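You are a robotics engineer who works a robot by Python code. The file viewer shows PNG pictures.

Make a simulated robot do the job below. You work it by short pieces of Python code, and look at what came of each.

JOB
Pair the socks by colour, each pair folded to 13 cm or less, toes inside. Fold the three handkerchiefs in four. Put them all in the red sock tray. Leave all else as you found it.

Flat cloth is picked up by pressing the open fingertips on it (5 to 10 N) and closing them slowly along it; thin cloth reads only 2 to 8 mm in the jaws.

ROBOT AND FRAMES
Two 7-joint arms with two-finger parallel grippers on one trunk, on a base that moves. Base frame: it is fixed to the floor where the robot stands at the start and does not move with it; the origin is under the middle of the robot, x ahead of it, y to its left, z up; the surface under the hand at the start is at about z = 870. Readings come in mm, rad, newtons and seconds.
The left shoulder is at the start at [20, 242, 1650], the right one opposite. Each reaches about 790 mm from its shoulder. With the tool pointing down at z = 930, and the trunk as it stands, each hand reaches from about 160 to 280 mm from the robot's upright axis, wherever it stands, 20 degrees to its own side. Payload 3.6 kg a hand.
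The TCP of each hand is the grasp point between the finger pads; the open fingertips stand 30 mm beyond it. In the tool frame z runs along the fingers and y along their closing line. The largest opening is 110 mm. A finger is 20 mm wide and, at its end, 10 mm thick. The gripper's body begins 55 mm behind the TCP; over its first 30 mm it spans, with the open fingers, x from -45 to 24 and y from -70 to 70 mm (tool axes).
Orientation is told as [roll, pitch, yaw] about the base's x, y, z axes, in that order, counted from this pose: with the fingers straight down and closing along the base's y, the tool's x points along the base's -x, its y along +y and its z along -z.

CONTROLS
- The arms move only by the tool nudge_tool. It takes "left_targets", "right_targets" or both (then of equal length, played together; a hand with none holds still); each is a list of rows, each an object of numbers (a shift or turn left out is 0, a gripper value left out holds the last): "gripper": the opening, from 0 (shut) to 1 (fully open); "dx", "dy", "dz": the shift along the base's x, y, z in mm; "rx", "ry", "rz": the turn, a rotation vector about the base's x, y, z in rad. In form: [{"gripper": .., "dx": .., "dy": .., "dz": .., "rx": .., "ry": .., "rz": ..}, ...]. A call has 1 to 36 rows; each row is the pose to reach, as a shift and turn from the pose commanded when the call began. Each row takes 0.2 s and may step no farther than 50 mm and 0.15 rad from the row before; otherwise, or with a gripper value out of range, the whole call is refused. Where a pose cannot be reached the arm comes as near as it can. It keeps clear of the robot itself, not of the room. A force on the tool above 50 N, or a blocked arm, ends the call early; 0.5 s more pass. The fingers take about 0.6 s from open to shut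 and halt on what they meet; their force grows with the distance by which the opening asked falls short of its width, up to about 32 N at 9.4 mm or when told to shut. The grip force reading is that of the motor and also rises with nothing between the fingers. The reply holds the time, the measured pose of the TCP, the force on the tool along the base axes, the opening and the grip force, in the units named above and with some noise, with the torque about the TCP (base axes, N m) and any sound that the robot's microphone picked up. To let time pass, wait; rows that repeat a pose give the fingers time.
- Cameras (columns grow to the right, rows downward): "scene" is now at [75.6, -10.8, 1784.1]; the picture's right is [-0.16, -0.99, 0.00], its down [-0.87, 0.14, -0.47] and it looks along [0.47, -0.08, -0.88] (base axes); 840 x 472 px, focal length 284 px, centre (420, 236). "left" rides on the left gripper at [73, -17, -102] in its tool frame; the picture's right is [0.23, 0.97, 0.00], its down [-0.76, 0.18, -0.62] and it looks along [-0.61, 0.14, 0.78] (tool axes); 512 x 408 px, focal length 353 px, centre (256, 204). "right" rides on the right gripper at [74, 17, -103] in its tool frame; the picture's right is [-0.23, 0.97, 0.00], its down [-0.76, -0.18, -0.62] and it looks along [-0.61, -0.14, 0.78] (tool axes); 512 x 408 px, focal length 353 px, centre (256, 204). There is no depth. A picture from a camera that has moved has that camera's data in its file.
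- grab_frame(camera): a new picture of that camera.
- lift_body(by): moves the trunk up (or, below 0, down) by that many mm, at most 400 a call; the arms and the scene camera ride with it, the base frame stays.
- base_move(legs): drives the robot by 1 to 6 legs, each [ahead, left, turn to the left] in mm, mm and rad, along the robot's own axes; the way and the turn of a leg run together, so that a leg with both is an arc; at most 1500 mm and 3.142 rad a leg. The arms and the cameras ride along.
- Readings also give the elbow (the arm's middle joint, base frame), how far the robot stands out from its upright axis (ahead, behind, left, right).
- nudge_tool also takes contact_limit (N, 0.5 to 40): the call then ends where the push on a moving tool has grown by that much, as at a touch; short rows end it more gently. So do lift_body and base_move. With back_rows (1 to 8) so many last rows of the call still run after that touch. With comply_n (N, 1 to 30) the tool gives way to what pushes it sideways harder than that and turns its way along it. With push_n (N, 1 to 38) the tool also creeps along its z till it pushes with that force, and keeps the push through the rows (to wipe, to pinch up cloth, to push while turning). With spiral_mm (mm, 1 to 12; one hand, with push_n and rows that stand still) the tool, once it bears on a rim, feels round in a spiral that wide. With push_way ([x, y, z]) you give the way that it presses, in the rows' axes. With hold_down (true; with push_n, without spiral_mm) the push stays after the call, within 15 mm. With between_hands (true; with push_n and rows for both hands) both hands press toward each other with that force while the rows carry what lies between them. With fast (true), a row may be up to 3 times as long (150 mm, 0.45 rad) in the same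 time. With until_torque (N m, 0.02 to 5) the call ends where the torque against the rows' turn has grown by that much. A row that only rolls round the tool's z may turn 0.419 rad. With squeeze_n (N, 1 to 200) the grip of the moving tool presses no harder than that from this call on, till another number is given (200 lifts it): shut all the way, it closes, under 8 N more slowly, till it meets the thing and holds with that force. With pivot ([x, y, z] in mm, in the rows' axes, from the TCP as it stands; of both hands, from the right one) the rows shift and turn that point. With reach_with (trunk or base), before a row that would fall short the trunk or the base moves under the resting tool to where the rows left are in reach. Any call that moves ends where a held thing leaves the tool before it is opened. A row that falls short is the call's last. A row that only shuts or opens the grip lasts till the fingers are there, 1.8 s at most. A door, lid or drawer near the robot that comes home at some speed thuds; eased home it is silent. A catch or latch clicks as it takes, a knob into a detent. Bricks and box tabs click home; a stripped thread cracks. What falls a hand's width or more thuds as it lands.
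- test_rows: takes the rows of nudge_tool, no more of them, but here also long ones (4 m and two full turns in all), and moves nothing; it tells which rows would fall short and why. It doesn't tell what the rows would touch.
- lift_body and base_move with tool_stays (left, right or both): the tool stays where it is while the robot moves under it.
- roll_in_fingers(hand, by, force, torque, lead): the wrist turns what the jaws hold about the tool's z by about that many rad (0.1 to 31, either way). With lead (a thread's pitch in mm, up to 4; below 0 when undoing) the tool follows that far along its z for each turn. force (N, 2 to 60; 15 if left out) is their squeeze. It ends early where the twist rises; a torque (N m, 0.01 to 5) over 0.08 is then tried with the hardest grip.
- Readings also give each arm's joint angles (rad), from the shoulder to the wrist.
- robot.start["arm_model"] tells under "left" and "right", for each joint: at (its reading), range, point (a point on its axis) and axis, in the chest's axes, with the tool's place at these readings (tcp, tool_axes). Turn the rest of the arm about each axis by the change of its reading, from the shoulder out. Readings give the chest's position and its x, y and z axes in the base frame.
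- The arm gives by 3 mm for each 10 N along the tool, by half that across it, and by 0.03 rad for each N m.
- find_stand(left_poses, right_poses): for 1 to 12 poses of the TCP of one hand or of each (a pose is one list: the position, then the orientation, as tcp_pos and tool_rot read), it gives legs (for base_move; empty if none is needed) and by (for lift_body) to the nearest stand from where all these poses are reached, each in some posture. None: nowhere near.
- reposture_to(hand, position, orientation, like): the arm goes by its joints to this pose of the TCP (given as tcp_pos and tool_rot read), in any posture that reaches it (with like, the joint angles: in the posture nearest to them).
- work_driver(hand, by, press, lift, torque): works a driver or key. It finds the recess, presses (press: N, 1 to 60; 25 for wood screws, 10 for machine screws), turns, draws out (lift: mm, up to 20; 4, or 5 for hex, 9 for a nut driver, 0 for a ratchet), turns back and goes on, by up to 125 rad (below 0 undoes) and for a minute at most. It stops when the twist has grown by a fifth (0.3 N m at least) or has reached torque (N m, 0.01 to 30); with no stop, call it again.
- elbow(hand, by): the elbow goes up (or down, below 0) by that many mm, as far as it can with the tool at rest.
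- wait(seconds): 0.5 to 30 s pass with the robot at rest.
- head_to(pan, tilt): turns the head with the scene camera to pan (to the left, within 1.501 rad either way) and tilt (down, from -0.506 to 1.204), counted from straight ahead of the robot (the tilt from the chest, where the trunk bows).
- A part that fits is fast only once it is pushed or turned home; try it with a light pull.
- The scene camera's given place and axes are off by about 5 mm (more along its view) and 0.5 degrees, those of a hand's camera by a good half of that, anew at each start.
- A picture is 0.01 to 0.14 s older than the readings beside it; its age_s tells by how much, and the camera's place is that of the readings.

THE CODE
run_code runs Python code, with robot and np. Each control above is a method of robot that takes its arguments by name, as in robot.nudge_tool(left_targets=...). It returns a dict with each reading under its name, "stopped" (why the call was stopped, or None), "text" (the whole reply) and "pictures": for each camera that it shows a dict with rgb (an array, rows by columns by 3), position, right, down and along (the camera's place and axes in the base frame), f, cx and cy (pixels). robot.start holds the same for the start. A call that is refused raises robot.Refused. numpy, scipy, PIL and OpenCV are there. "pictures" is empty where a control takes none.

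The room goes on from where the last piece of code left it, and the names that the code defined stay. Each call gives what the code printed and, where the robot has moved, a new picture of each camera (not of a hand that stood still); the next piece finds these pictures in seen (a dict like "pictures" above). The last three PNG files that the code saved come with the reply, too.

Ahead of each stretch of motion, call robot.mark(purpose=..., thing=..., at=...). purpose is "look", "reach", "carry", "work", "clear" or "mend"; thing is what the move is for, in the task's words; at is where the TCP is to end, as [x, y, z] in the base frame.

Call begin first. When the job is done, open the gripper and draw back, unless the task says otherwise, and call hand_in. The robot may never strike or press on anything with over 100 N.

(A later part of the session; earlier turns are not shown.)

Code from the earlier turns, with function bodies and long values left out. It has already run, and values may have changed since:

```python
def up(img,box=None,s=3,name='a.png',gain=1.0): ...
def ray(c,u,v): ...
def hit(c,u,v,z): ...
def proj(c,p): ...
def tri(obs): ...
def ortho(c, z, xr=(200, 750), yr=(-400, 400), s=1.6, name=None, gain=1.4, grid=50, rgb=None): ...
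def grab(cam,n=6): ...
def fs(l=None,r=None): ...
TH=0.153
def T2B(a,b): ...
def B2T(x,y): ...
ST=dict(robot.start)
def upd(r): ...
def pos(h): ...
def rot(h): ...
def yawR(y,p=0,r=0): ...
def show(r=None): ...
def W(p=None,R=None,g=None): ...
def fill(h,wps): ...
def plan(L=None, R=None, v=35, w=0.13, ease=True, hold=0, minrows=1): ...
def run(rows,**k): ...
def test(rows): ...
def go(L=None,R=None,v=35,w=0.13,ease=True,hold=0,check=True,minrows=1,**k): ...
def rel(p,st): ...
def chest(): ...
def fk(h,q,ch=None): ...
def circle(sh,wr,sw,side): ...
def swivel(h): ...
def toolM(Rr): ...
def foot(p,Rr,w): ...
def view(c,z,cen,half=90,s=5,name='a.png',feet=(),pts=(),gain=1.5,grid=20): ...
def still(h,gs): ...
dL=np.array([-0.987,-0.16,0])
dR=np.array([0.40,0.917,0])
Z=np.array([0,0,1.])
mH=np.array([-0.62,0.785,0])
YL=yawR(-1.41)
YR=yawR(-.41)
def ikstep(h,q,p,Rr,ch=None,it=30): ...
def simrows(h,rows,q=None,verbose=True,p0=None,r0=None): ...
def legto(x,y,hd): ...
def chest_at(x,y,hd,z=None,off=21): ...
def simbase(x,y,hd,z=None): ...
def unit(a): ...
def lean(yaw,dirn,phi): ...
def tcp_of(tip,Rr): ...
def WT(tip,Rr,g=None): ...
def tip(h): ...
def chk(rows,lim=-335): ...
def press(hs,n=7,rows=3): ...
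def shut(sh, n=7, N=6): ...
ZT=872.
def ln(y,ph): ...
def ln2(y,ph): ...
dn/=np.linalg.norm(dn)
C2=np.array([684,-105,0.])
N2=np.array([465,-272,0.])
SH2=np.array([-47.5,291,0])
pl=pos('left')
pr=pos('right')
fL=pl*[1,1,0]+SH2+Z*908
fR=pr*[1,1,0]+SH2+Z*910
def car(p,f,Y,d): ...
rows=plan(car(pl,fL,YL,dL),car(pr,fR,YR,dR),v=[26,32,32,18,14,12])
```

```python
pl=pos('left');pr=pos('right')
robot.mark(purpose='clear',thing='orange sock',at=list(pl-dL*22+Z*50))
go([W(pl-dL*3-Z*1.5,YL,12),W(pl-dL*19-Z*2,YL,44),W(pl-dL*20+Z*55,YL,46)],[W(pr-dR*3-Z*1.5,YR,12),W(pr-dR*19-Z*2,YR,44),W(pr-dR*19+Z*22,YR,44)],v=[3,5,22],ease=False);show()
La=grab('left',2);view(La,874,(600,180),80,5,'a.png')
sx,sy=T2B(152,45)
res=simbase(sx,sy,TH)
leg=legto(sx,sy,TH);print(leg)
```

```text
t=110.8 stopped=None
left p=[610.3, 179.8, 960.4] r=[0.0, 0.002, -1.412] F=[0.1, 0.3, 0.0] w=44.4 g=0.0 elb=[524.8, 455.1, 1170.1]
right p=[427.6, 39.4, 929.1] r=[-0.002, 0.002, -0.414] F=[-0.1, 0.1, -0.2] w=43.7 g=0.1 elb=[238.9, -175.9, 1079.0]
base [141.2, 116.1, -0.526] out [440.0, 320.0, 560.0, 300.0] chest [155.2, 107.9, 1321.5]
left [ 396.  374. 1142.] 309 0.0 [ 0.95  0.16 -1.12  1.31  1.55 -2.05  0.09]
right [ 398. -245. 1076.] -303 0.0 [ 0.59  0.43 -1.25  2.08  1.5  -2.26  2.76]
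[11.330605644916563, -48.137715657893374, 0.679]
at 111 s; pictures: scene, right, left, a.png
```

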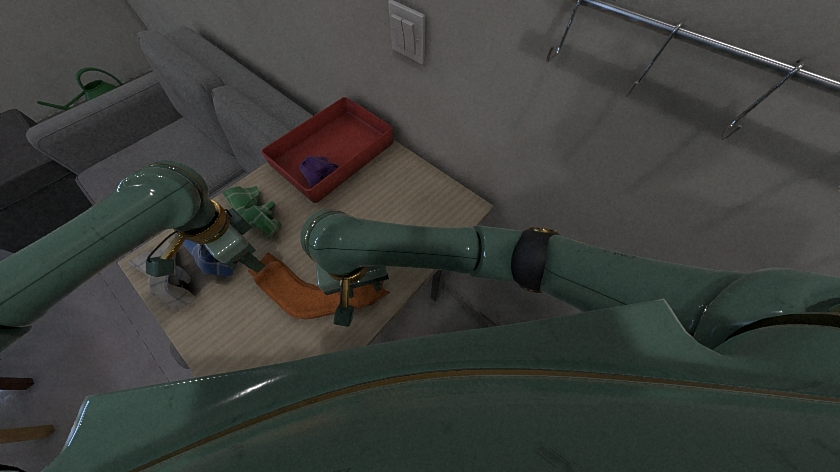

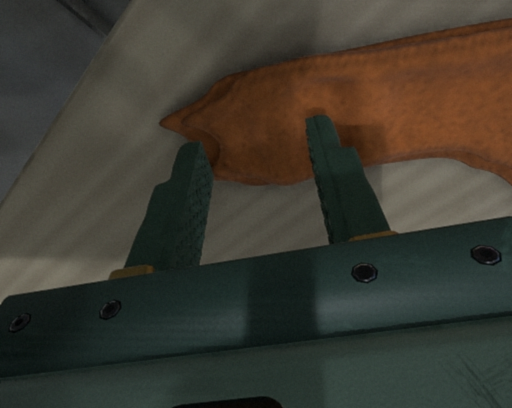

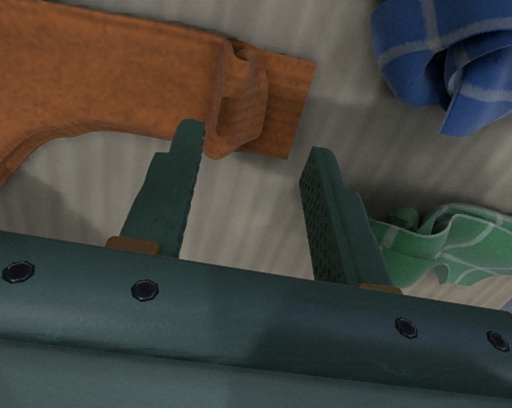

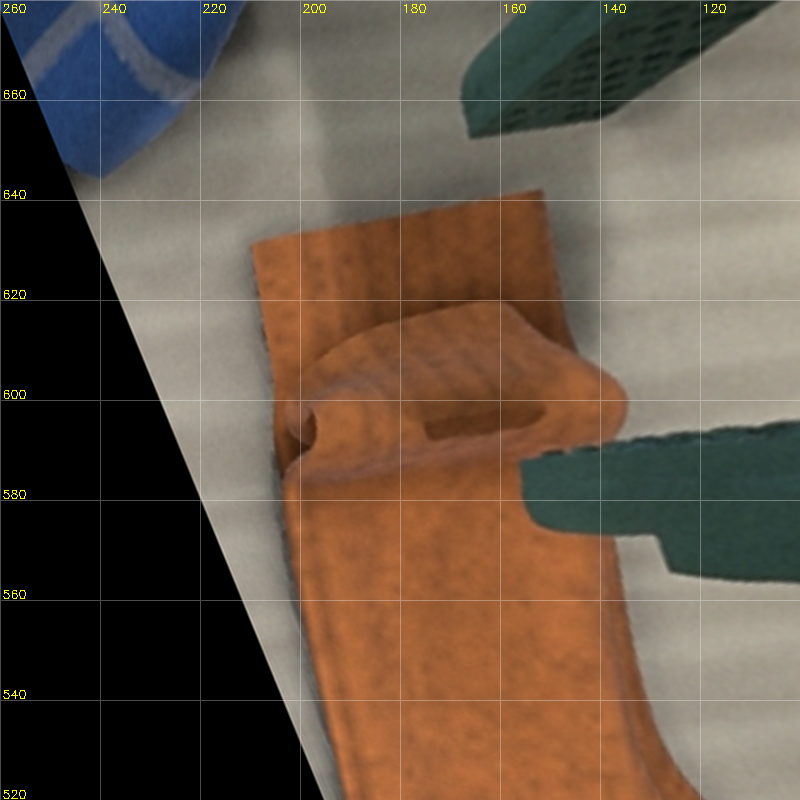

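```python
N1=np.array([419,13,0.]);C1=np.array([636,181,0.])
H1=N1+dR*155
F1=H1-dR*52+Z*ZT;F2=H1-dL*36+Z*ZT;c=(F2-F1)/np.linalg.norm(F2-F1);ya=np.arctan2(c[1],c[0])-np.pi/2;print(H1,F1,F2,ya)
def simway(h,q,wps,ch):
    out=[]
    for p,Rr,_ in wps:
        q,e=ikstep(h,q,p,Rr,ch,60);out.append((q.round(2),round(e,1),round(B2T(*fk(h,q,ch)[2][3][:2])[1])))
    return out
t0=N1+dR*40+Z*ZT
for st in [(sx,sy,TH),(sx-10,sy+25,0.0),(sx-10,sy+40,-0.1)]:
    res=simbase(*st);ch=chest_at(*st,off=16);ph=.45
    wp=[WT(t0,YR),WT(t0+dR*10+Z*26,ln(-.43,.1*ph)),WT(F1-dR*14+Z*55,ln(-.53,.35*ph)),WT(F1+c*12+Z*58,ln(-.68,.6*ph)),WT(F1+c*38+Z*42,ln(ya,.85*ph)),WT(F1+c*54+Z*19,ln(ya,ph))]
    for o in simway('right',res['right'],wp,ch):print('   ',o)
```

```text
[481.    155.135   0.   ] [460.2   107.451 872.   ] [516.532 160.895 872.   ] -0.8117002148339713
left [ 396.  374. 1142.] 309 0.0 [ 0.95  0.16 -1.12  1.31  1.55 -2.05  0.09]
right [ 398. -245. 1076.] -303 0.0 [ 0.59  0.43 -1.25  2.08  1.5  -2.26  2.76]
    (array([ 0.55,  0.39, -1.22,  1.96,  1.38, -2.17,  2.62]), np.float64(0.0), -290)
    (array([ 0.63,  0.34, -1.23,  1.95,  1.57, -2.33,  2.79]), np.float64(0.0), -275)
    (array([ 0.91,  0.21, -1.4 ,  1.77,  1.84, -2.31,  3.  ]), np.float64(1.1), -233)
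    (array([ 1.14,  0.1 , -1.6 ,  1.53,  1.99, -2.08,  3.  ]), np.float64(0.5), -199)
    (array([ 1.13, -0.03, -1.59,  1.21,  2.08, -2.11,  2.96]), np.float64(0.0), -158)
    (array([ 1.09, -0.17, -1.58,  0.9 ,  2.07, -2.13,  2.81]), np.float64(0.0), -116)
left [ 421.  398. 1139.] 329 0.0 [ 0.93  0.29 -1.1   1.42  1.59 -2.06  0.22]
right [ 350. -236. 1076.] -286 0.0 [ 0.63  0.37 -1.24  1.99  1.51 -2.26  2.59]
    (array([ 0.58,  0.32, -1.22,  1.87,  1.39, -2.17,  2.45]), np.float64(0.0), -270)
    (array([ 0.66,  0.27, -1.23,  1.87,  1.56, -2.32,  2.62]), np.float64(0.0), -257)
    (array([ 0.83,  0.1 , -1.3 ,  1.68,  1.83, -2.47,  2.89]), np.float64(0.0), -212)
    (array([ 0.93, -0.02, -1.34,  1.43,  1.95, -2.47,  3.  ]), np.float64(0.0), -176)
    (array([ 0.95, -0.18, -1.3 ,  1.06,  1.93, -2.45,  2.94]), np.float64(0.0), -127)
    (array([ 0.95, -0.36, -1.25,  0.67,  1.74, -2.34,  2.68]), np.float64(0.0), -75)
left [ 442.  415. 1138.] 342 0.0 [ 0.9   0.39 -1.09  1.52  1.61 -2.07  0.32]
right [ 323. -227. 1076.] -274 0.0 [ 0.64  0.32 -1.25  1.94  1.51 -2.26  2.49]
    (array([ 0.6 ,  0.27, -1.23,  1.82,  1.39, -2.17,  2.35]), np.float64(0.0), -256)
    (array([ 0.67,  0.22, -1.24,  1.82,  1.55, -2.32,  2.52]), np.float64(0.0), -245)
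    (array([ 0.84,  0.05, -1.31,  1.63,  1.81, -2.48,  2.81]), np.float64(0.0), -201)
    (array([ 0.92, -0.09, -1.35,  1.37,  1.92, -2.49,  2.92]), np.float64(0.0), -163)
    (array([ 0.94, -0.27, -1.3 ,  0.98,  1.87, -2.46,  2.85]), np.float64(0.0), -110)
    (array([ 1.  , -0.4 , -1.38,  0.54,  1.77, -2.23,  2.53]), np.float64(37.9), -71)
at 111 s; pictures: none, as the robot has not moved
```

```python
robot.mark(purpose='reach',thing='toes of the orange socks',at=list(N1+dR*20+Z*903))
r=upd(robot.base_move(legs=[leg],tool_stays='right'));show(r);print(swivel('right'),ST['right_joint angles'])
view(grab('right',2),874,(435,50),70,6,'a.png',[foot(pos('right'),rot('right'),44)])
ortho(grab('scene',4),876,xr=(340,940),yr=(-380,440),s=1.6,name='c.png',grid=50);
```

```text
t=116.8 stopped=None
left p=[470.8, 413.7, 959.7] r=[0.0, 0.004, -0.738] F=[0.0, 0.1, 0.4] w=44.4 g=0.1 elb=[232.0, 576.1, 1169.9]
right p=[427.5, 40.1, 928.7] r=[-0.002, 0.0, -0.412] F=[-0.2, 0.2, -0.1] w=43.7 g=0.0 elb=[389.9, -243.0, 1072.9]
base [142.9, 71.0, 0.144] out [440.0, 300.0, 560.0, 410.0] chest [160.7, 73.4, 1321.4]
(48, 2) [0.599, 0.431, -1.223, 2.075, 1.504, -2.281, 2.745]
at 117 s; pictures: scene, left, a.png, c.png
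```

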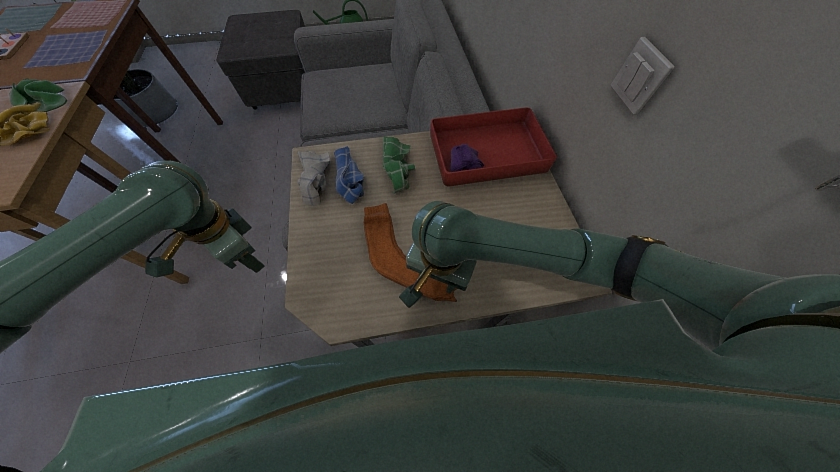

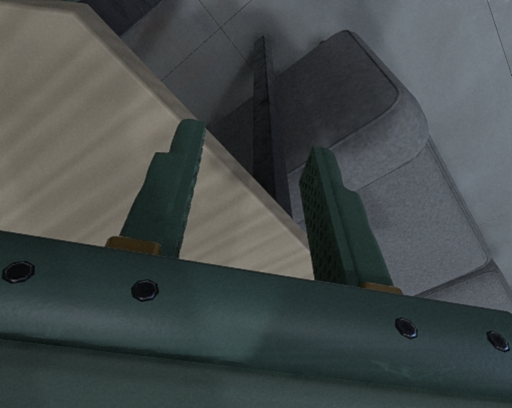

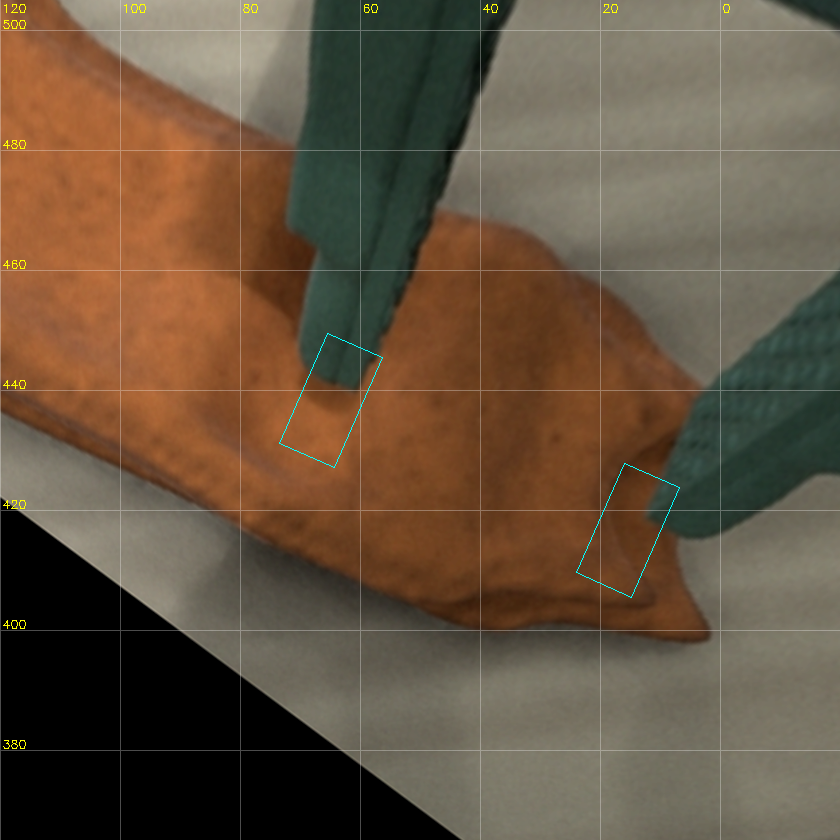

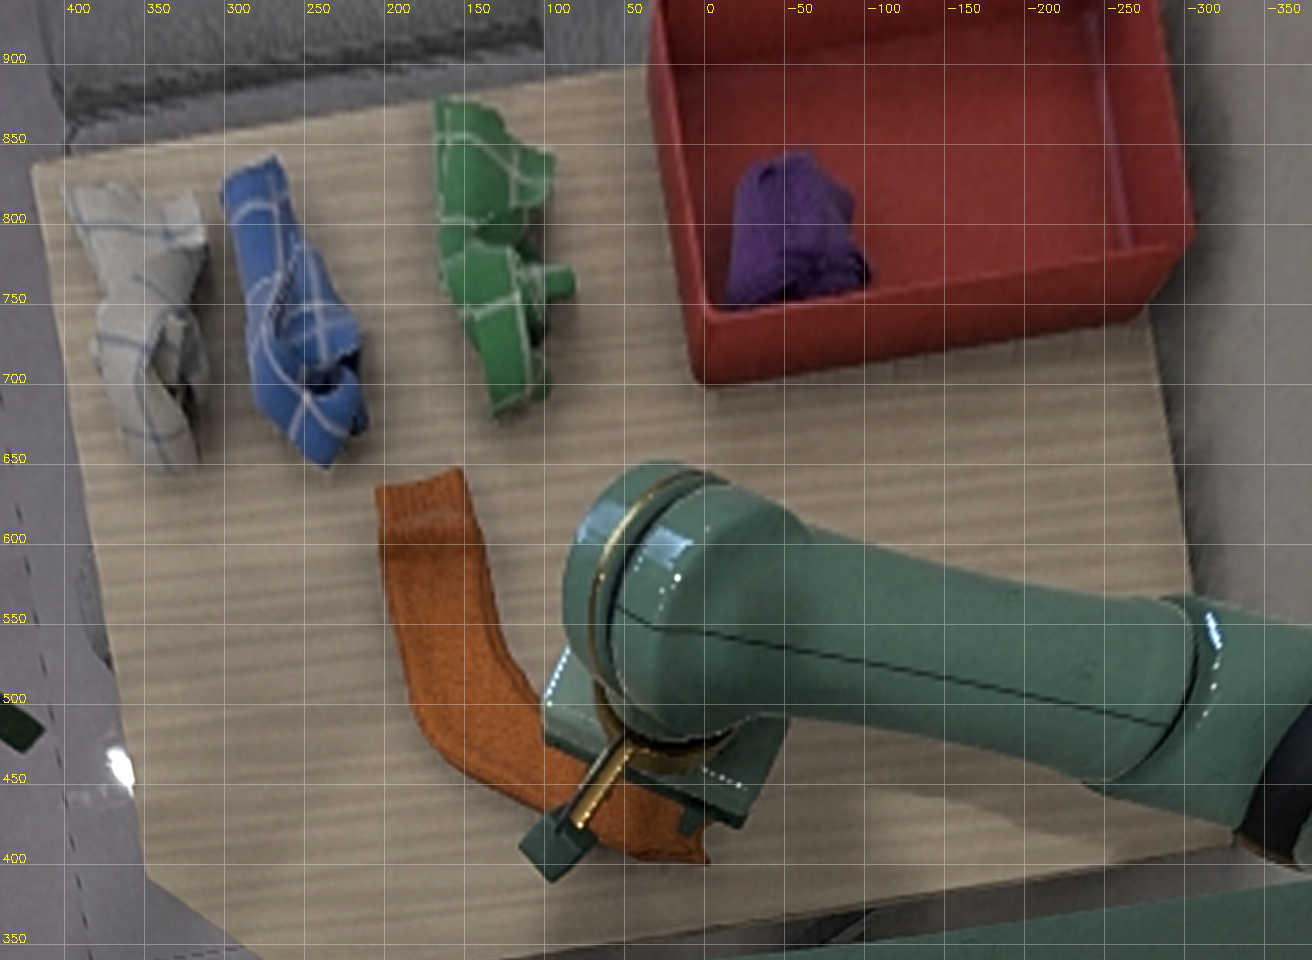

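```python
go([W([540,390,965],yawR(-1.1))],[W([426,36.5,907],YR,44)],v=24,ease=False);press(['right'],rows=4)
shut({'right':dR*18});show()
up(grab('right',2)['rgb'],None,2,'a.png',1.6)
```

```text
press [([426.5, 36.6, 903.9], [-1.3, -1.6, 8.0])] 118.9
shut [([432.9, 52.8, 904.2], [-1.3, -1.9, 6.9], 4.6, 25.4)] 120.5
t=120.5 stopped=None
left p=[539.5, 389.8, 965.2] r=[0.003, -0.003, -1.099] F=[0.0, 0.3, 0.2] w=44.4 g=0.1 elb=[290.0, 537.9, 1155.0]
right p=[432.9, 52.8, 904.2] r=[0.002, 0.0, -0.405] F=[-1.3, -1.9, 6.9] w=4.6 g=25.4 elb=[381.9, -231.1, 1064.1]
base [142.9, 70.9, 0.144] out [500.0, 300.0, 520.0, 400.0] chest [159.8, 73.4, 1321.5]
at 121 s; pictures: scene, right, left, a.png
```

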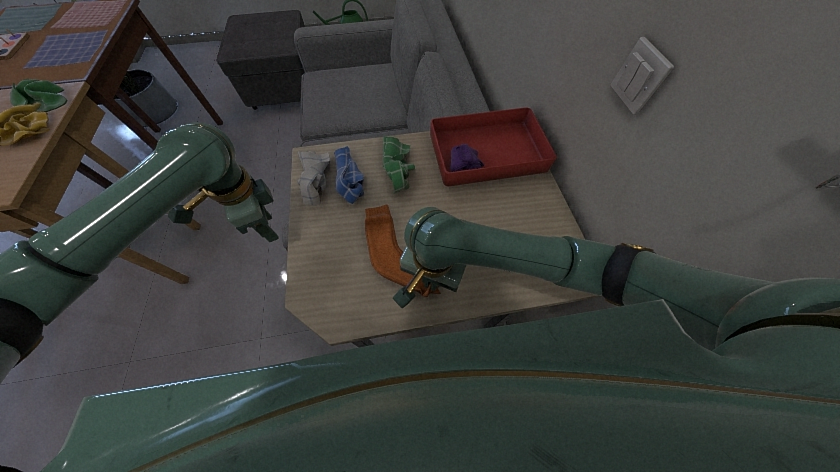

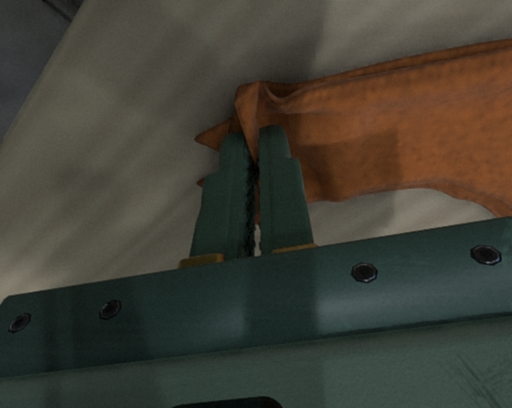

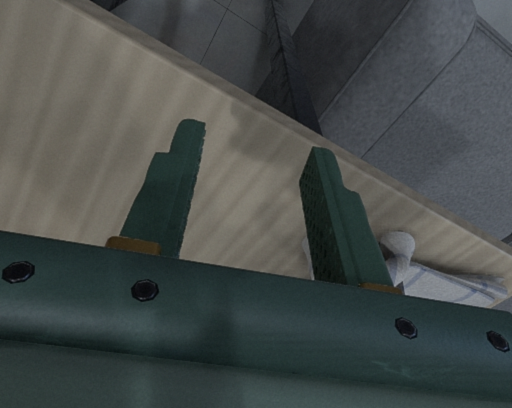

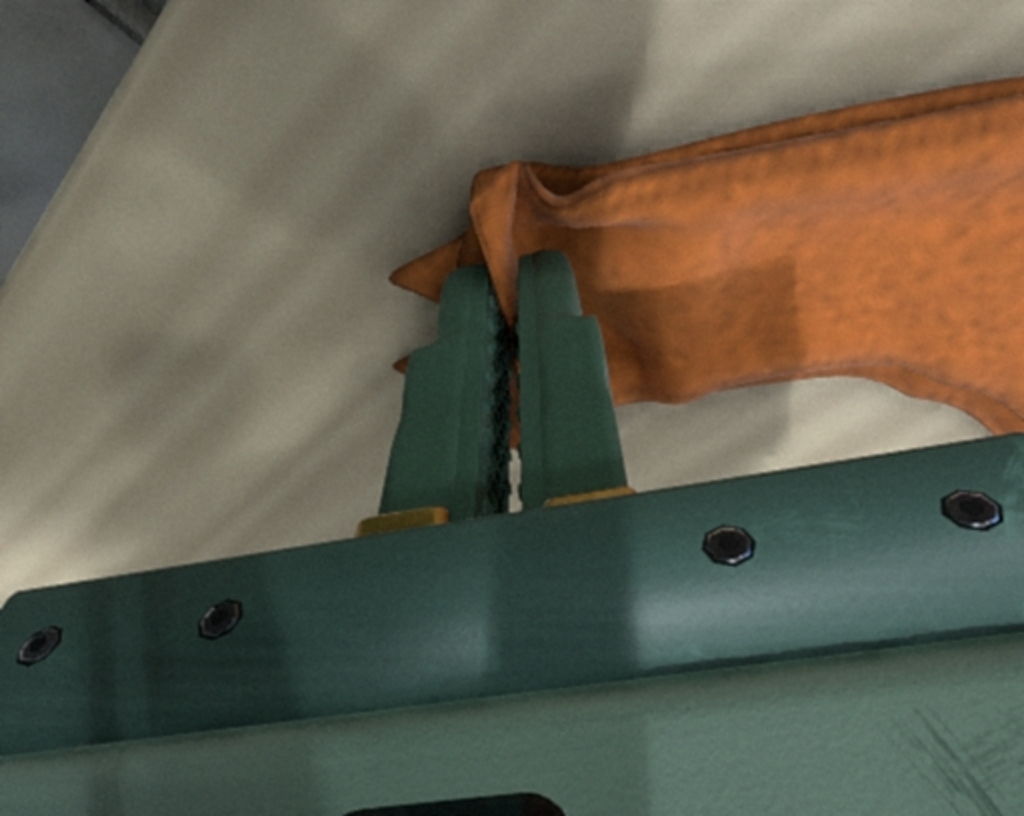

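```python
t0=tip('right')
for ph in (.5,.42,.34,.25):
    wp=[WT(t0+dR*10+Z*28,ln(-.42,.1*ph)),WT(F1-dR*15+Z*54,ln(-.5,.35*ph)),WT(F1+c*12+Z*56,ln(-.63,.6*ph)),WT(F1+c*38+Z*42,ln(ya+.04,.85*ph)),WT(F1+c*56+Z*20,ln(ya,ph))]
    rows=plan(None,wp,v=18,w=.1)
    if chk(rows):
        print(ph)
        robot.mark(purpose='work',thing='toes of the orange socks',at=list(wp[-1][0]))
        r=run(rows);show()
        up(grab('right',2)['rgb'],None,2,'a.png',1.6)
        break
```

```text
right pred elbow end [ 453.  -30. 1167.] min b -282 max err 2.1 q [ 1.07 -0.22 -1.5   0.79  2.06 -2.24  2.81]
0.5
t=123.1 stopped=None
left p=[539.9, 390.0, 965.1] r=[0.003, -0.003, -1.099] F=[0.0, 0.1, 0.2] w=44.4 g=0.1 elb=[290.0, 537.9, 1155.0]
right p=[512.1, 156.4, 916.6] r=[-0.504, 0.002, -0.815] F=[0.0, 0.5, 0.3] w=4.4 g=24.6 elb=[456.0, -28.0, 1172.0]
base [142.9, 70.9, 0.144] out [510.0, 300.0, 520.0, 300.0] chest [160.2, 73.7, 1321.6]
at 123 s; pictures: scene, right, a.png
```

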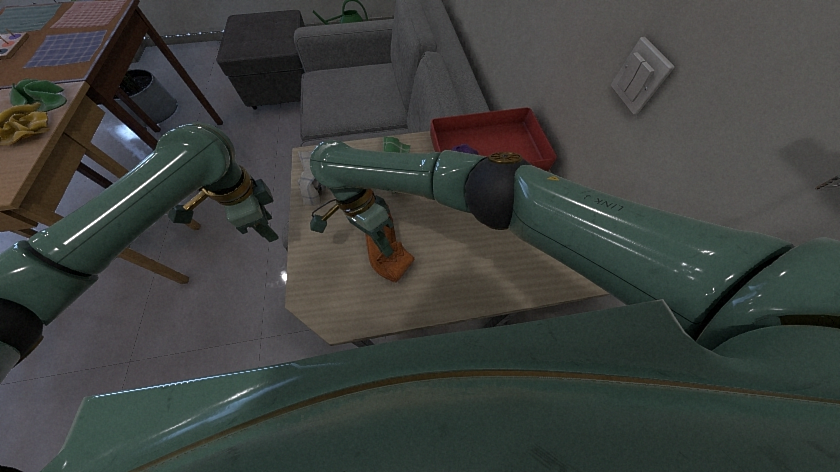

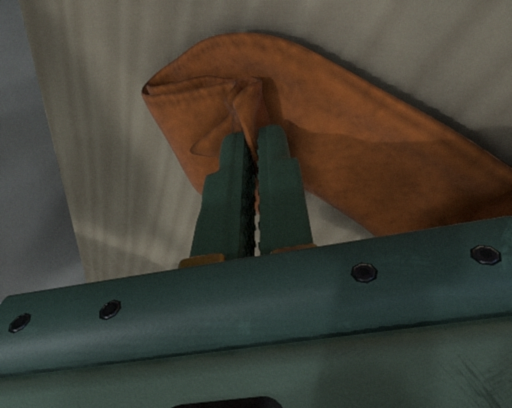

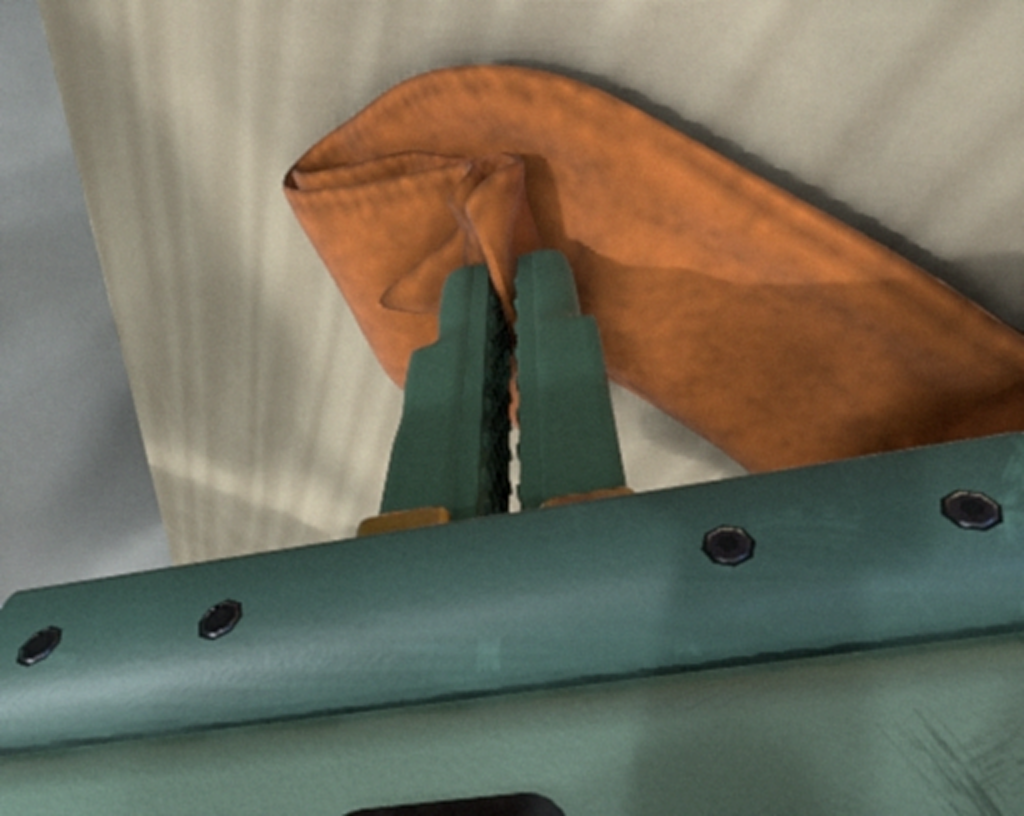

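```python
t1=tip('right')
wp=[WT(t1-Z*5,ln(ya,.45),10),WT(t1+c*12-Z*3,ln(ya,.3),32),WT(t1+c*12+Z*36,ln(ya,.1),40)]
rows=plan(None,wp,v=[5,8,22],w=.1,ease=False)
if chk(rows):
    robot.mark(purpose='clear',thing='toes of the orange socks',at=list(wp[-1][0]))
    run(rows)
    Ra=grab('right',2);view(Ra,880,(505,140),80,5.5,'a.png');print(swivel('right'))
    rows=plan([W([570,340,965],yawR(-1.25)),W(C1+dL*32+Z*935,YL,48)],[W([525,60,955],yawR(-.75),70),W([560,-75,950],yawR(-.8),110)],v=32)
    print(chk(rows))
```

```text
right pred elbow end [ 489. -116. 1175.] min b -189 max err 0.0 q [ 1.14  0.07 -1.53  1.45  1.78 -1.93  2.97]
(72, 1)
right pred elbow end [ 442. -335. 1190.] min b -398 max err 0.0 q [ 1.02  0.8  -1.41  1.89  1.62 -1.73  2.57]
elbow near wall
False
at 125 s; pictures: scene, right, a.png
```

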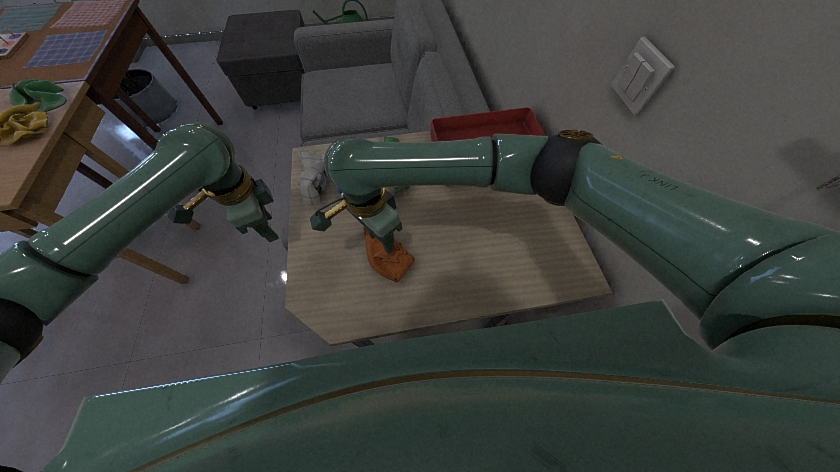

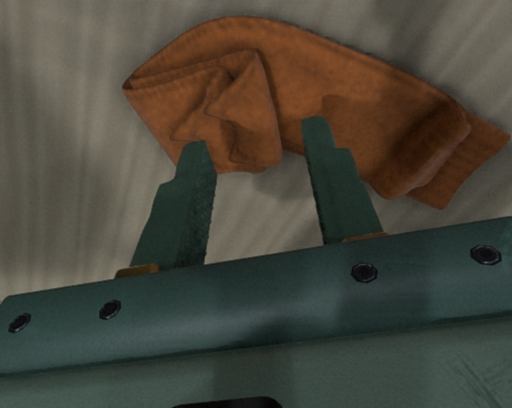

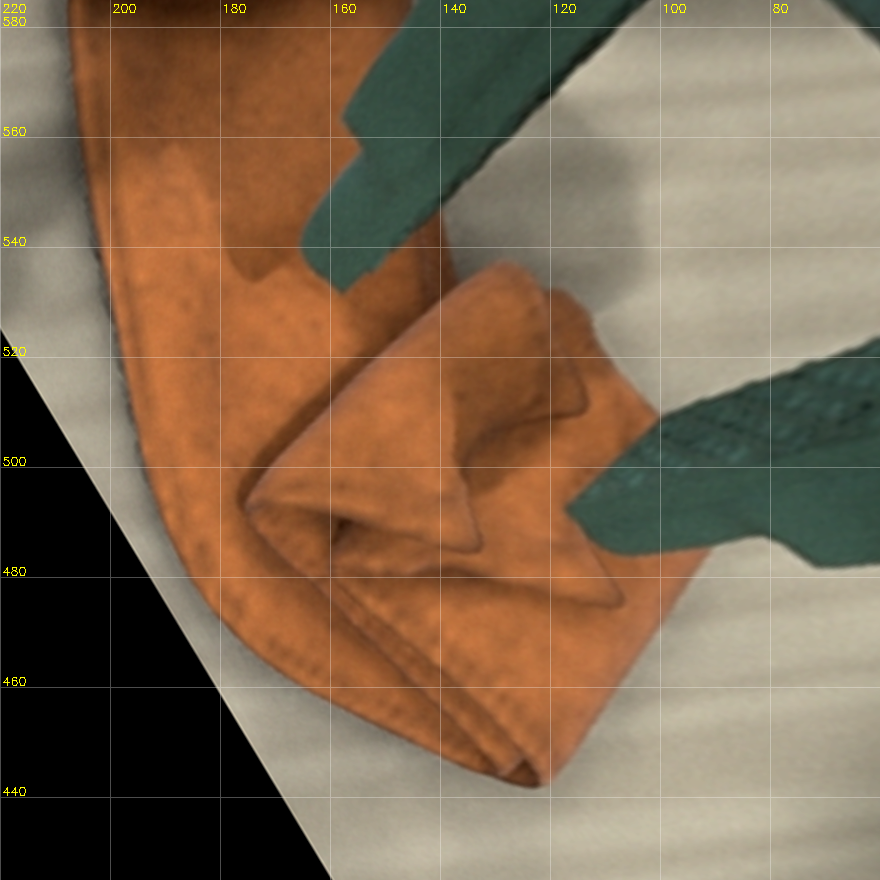

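```python
for pk,yw in [([620,-10,960],-.8),([620,-10,960],0.3),([640,-30,960],-.8),([620,-10,960],1.0)]:
    rows=plan([W([570,340,965],yawR(-1.25)),W(C1+dL*32+Z*935,YL,48)],[W([560,70,958],yawR((yw-.8)/2),70),W(pk,yawR(yw),110)],v=32,w=.14)
    print(pk,yw,chk(rows))
```

```text
right pred elbow end [ 480. -261. 1186.] min b -331 max err 0.0 q [ 1.11  0.54 -1.37  1.58  1.69 -1.8   2.52]
[620, -10, 960] -0.8 True
right pred elbow end [ 476. -260. 1177.] min b -329 max err 0.0 q [ 1.06  0.53 -1.32  1.58  1.68 -1.85  1.42]
[620, -10, 960] 0.3 True
right pred elbow end [ 479. -268. 1188.] min b -337 max err 0.0 q [ 1.11  0.57 -1.35  1.51  1.7  -1.78  2.42]
elbow near wall
[640, -30, 960] -0.8 False
right pred elbow end [ 473. -259. 1171.] min b -328 max err 0.0 q [ 1.04  0.53 -1.28  1.58  1.67 -1.87  0.72]
[620, -10, 960] 1.0 True
at 125 s; pictures: scene
```

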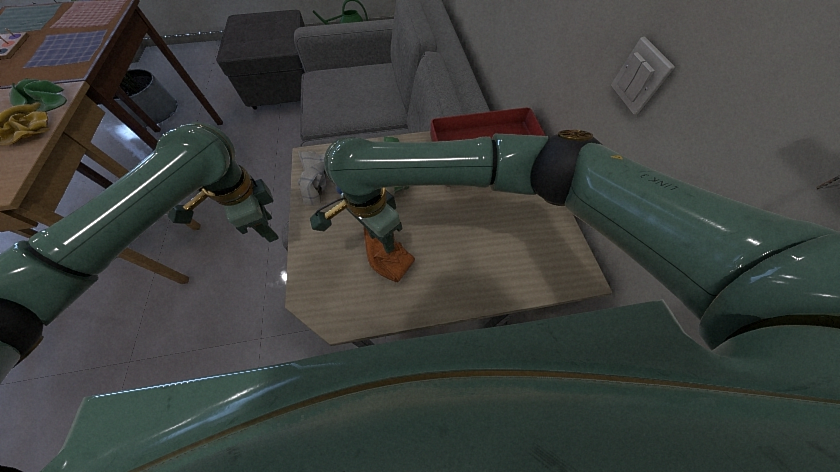

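```python
YC=yawR(0.161+np.pi/2)
pc=C1+dL*31
rows=plan(None,[W([555,160,958],yawR(.45),44),W(pc+Z*940,YC,46)],v=30,w=.148)
print(len(rows['right_targets']))
if chk(rows):
    robot.mark(purpose='reach',thing='cuffs of the orange socks',at=list(pc+Z*903))
    run(rows)
    r=upd(robot.elbow(hand='right',by=-70));show(r);print(swivel('right'),ST['right_joint angles'])
    view(grab('right',2),874,(590,170),80,5.5,'a.png',[foot(pos('right'),rot('right'),46)])
```

```text
19
right pred elbow end [ 476.  -80. 1168.] min b -192 max err 0.0 q [ 1.09 -0.05 -1.34  1.03  1.55 -1.81  0.02]
t=130.2 stopped=None
left p=[539.8, 390.1, 964.9] r=[0.003, -0.003, -1.099] F=[-0.2, 0.1, 0.1] w=44.4 g=0.1 elb=[290.0, 537.9, 1155.0]
right p=[605.2, 176.3, 939.9] r=[0.002, 0.002, 1.733] F=[-0.3, 0.3, 0.1] w=46.2 g=0.1 elb=[414.0, -41.0, 1111.0]
base [142.9, 71.0, 0.144] out [530.0, 300.0, 520.0, 310.0] chest [160.4, 74.2, 1321.0]
(18, 0) [0.778, -0.236, -0.7, 1.038, 1.052, -2.159, -0.103]
at 130 s; pictures: scene, right, a.png
```

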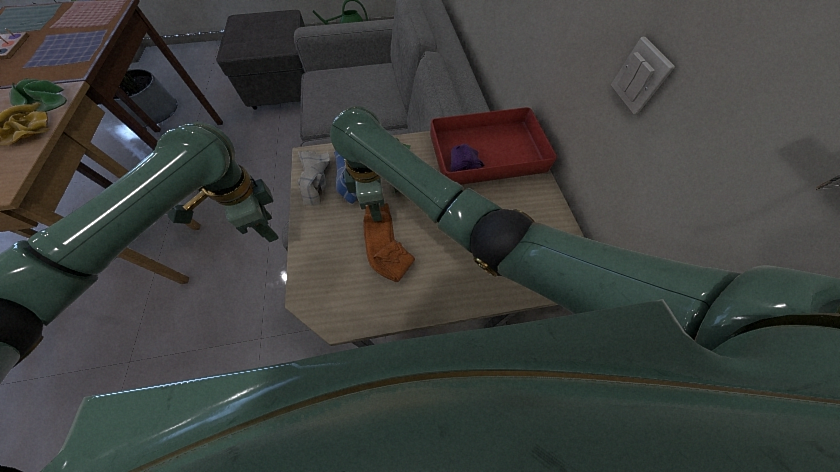

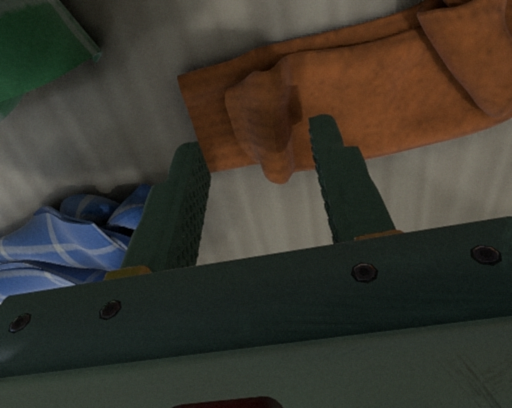

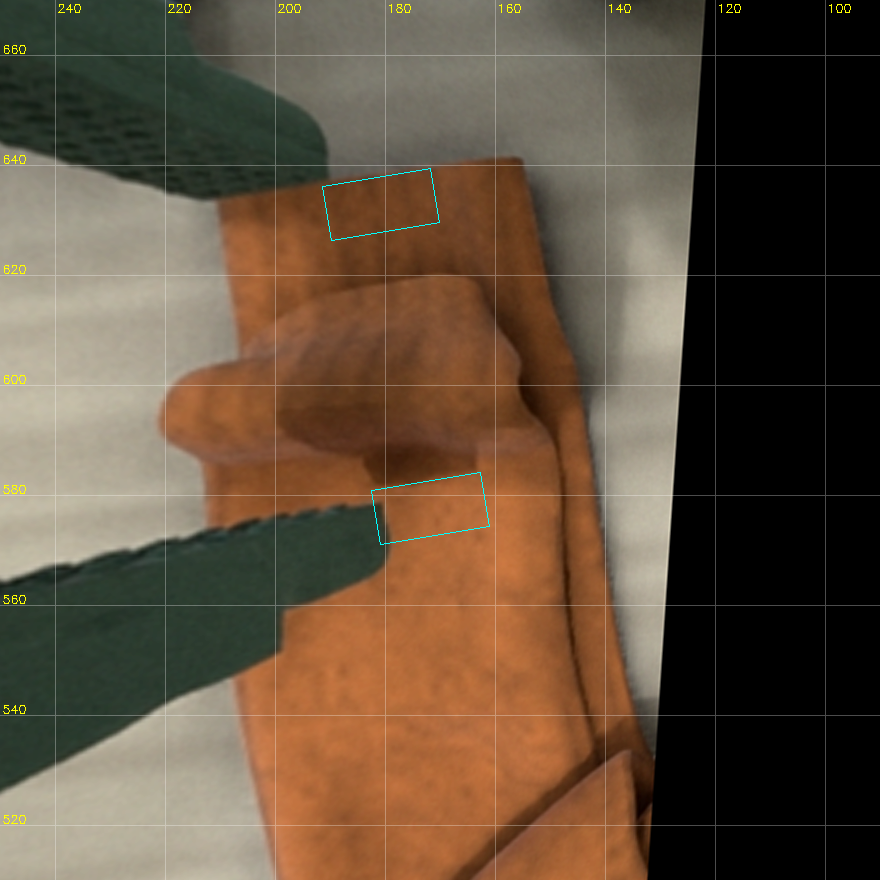

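```python
go(None,[W([607.5,178.5,907],YC,44)],v=17,ease=False);press(['right'],rows=4)
shut({'right':dL*18})
up(grab('right',2)['rgb'],None,2,'a.png',1.6)
F1=np.array([463.5,106,ZT]);F2=np.array([516,161,ZT]);c=unit(0.80);yb=0.80+np.pi/2;sd=np.array([-c[1],c[0],0])
t0=tip('right');y0=0.161+np.pi/2
def ln3(y,ph): return lean(y,unit(y+np.pi/2),ph)
ok=False
if ST['right_gripper_width']>4.2:
  for ph in (.5,.42,.35,.28,.2):
    wp=[WT(t0+dL*12+Z*30,ln3(y0+.03,.1*ph)),WT(F2-dL*26+Z*60,ln3(y0+.19,.3*ph)),WT(F2-c*5+Z*63,ln3(y0+.41,.55*ph)),WT(F2-c*33+sd*3+Z*50,ln3(yb,.85*ph)),WT(F1+c*14+sd*5+Z*26,ln3(yb,ph))]
    rows=plan(None,wp,v=18,w=.11)
    if chk(rows,-320):
        print(ph)
        robot.mark(purpose='work',thing='cuffs of the orange socks',at=list(wp[-1][0]))
        r=run(rows);show()
        up(grab('right',2)['rgb'],None,2,'b.png',1.6);up(grab('scene',3)['rgb'],(300,170,500,330),5,'c.png',1.5)
        break
```

```text
press [([608.1, 178.4, 903.9], [0.0, -0.3, 6.8])] 131.9
shut [([591.4, 175.7, 904.3], [1.9, 0.3, 6.8], 5.8, 27.1)] 133.6
right pred elbow end [ 321. -229. 1033.] min b -275 max err 0.0 q [ 0.33  0.35 -1.08  2.07  0.7  -1.72 -0.52]
0.5
t=137.0 stopped=None
left p=[539.9, 390.0, 965.0] r=[0.003, -0.003, -1.099] F=[-0.1, 0.3, 0.2] w=44.4 g=0.0 elb=[290.0, 537.9, 1155.0]
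right p=[458.4, 108.6, 921.7] r=[-0.498, 0.004, 2.37] F=[0.0, 0.6, 0.2] w=5.5 g=26.9 elb=[319.9, -229.8, 1033.1]
base [142.9, 71.0, 0.144] out [500.0, 300.0, 520.0, 390.0] chest [160.5, 73.8, 1321.0]
at 137 s; pictures: scene, right, a.png, b.png, c.png
```

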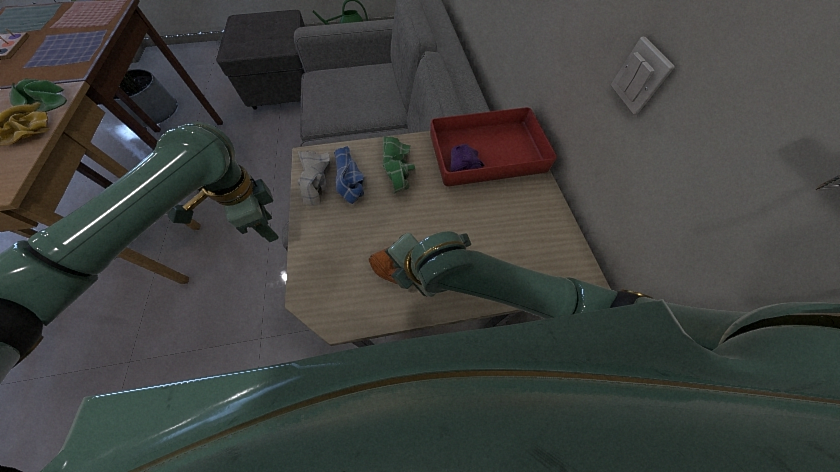

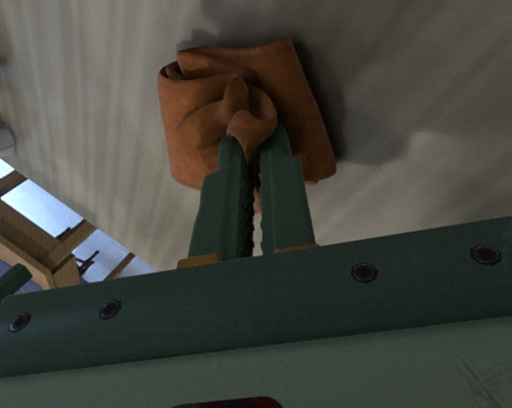

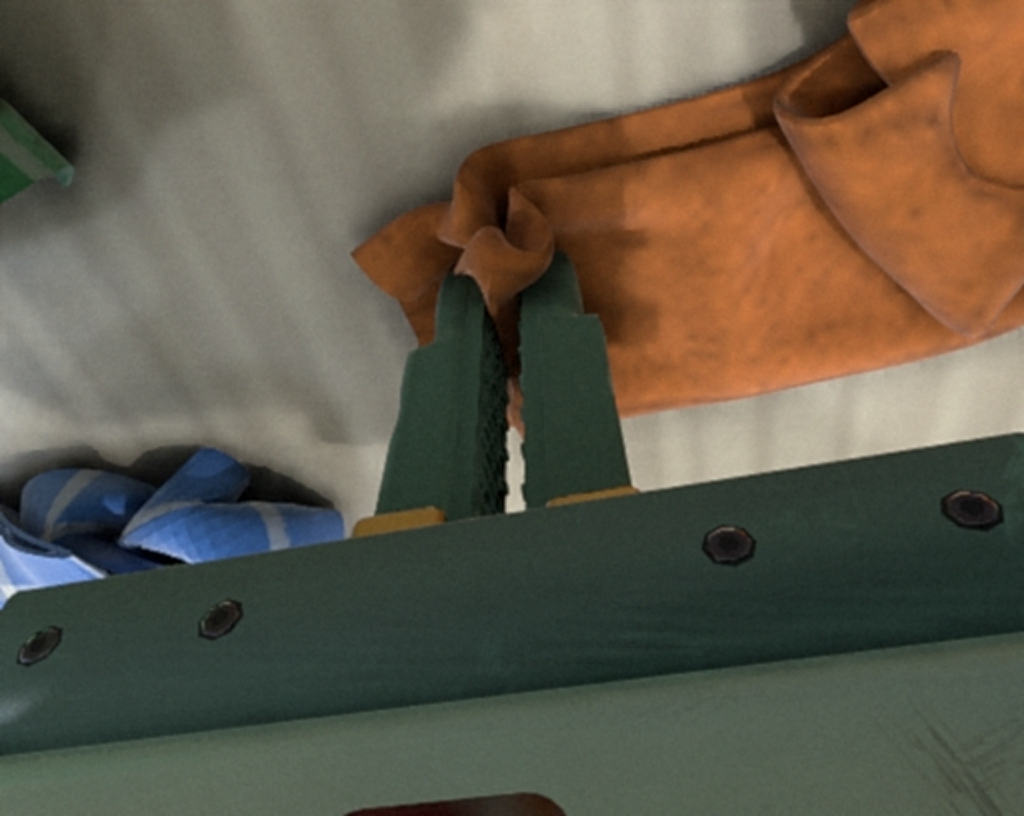

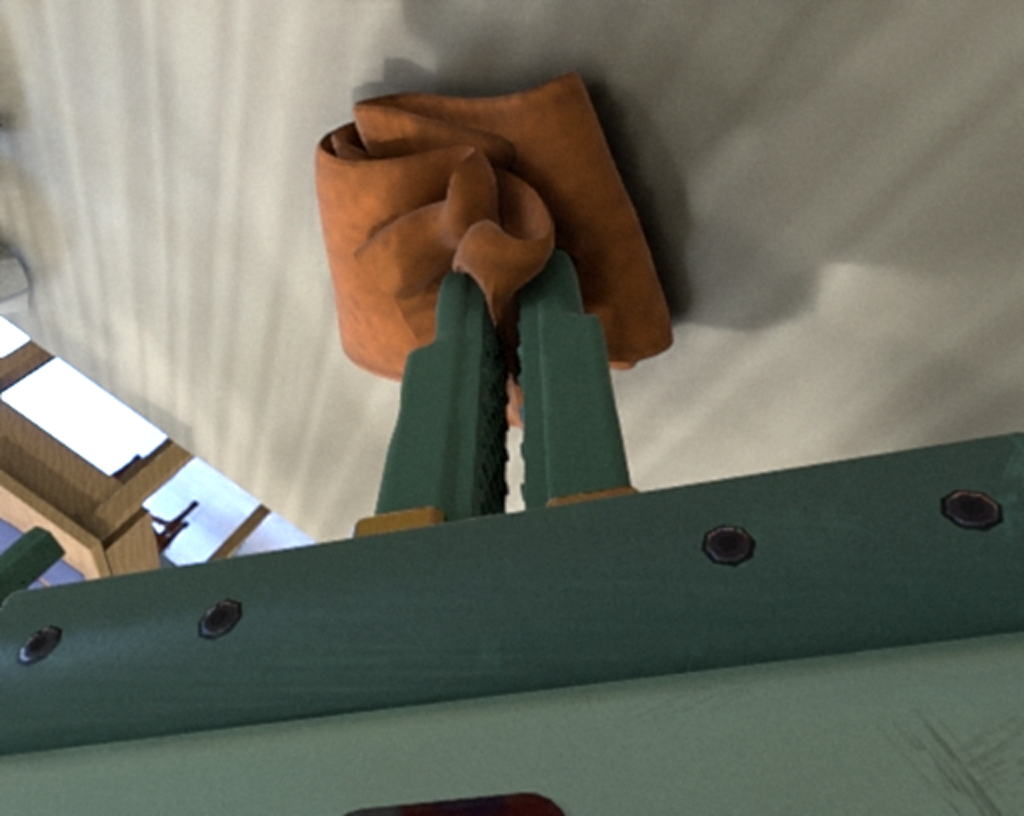

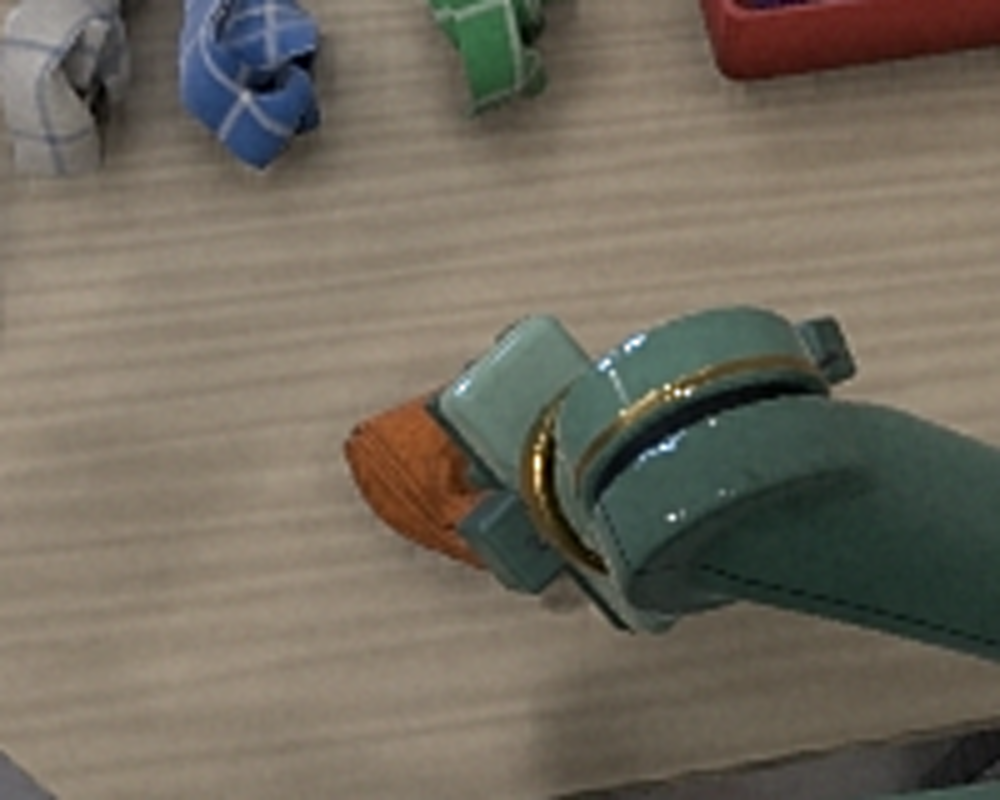

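```python
t1=tip('right')-sd*4
wp=[WT(t1-c*5-Z*3,ln3(yb,.52)),WT(t1-c*8-Z*4,ln3(yb,.5),12),WT(t1-c*25+Z*1,ln3(yb,.3),36),WT(t1-c*18+Z*36,ln3(yb,.1),64),WT([482,128,935],yawR(yb-.1),110)]
rows=plan(None,wp,v=[6,5,8,22,25],w=.1,ease=False)
if chk(rows,-320):
    robot.mark(purpose='clear',thing='cuffs of the orange socks',at=list(wp[-1][0]))
    run(rows);show()
    Ra=grab('right',2);view(Ra,885,(485,130),80,5.5,'a.png',[foot(pos('right'),rot('right'),110)]);up(Ra['rgb'],None,2,'b.png',1.6)
    ortho(grab('scene',4),885,xr=(400,600),yr=(20,260),s=4,name='c.png',grid=20);
```

```text
right pred elbow end [ 375. -121. 1054.] min b -286 max err 0.0 q [ 0.55  0.02 -0.93  1.76  1.61 -2.72  0.11]
t=139.1 stopped=None
left p=[539.8, 390.1, 964.9] r=[0.003, -0.003, -1.099] F=[0.1, 0.4, 0.4] w=44.4 g=0.2 elb=[290.0, 537.9, 1155.0]
right p=[482.5, 128.9, 965.1] r=[0.007, 0.005, 2.267] F=[-0.4, 0.4, 0.1] w=109.9 g=0.0 elb=[404.0, -136.2, 1072.1]
base [142.9, 71.0, 0.144] out [500.0, 300.0, 520.0, 310.0] chest [160.3, 74.1, 1321.4]
at 139 s; pictures: scene, right, a.png, b.png, c.png
```

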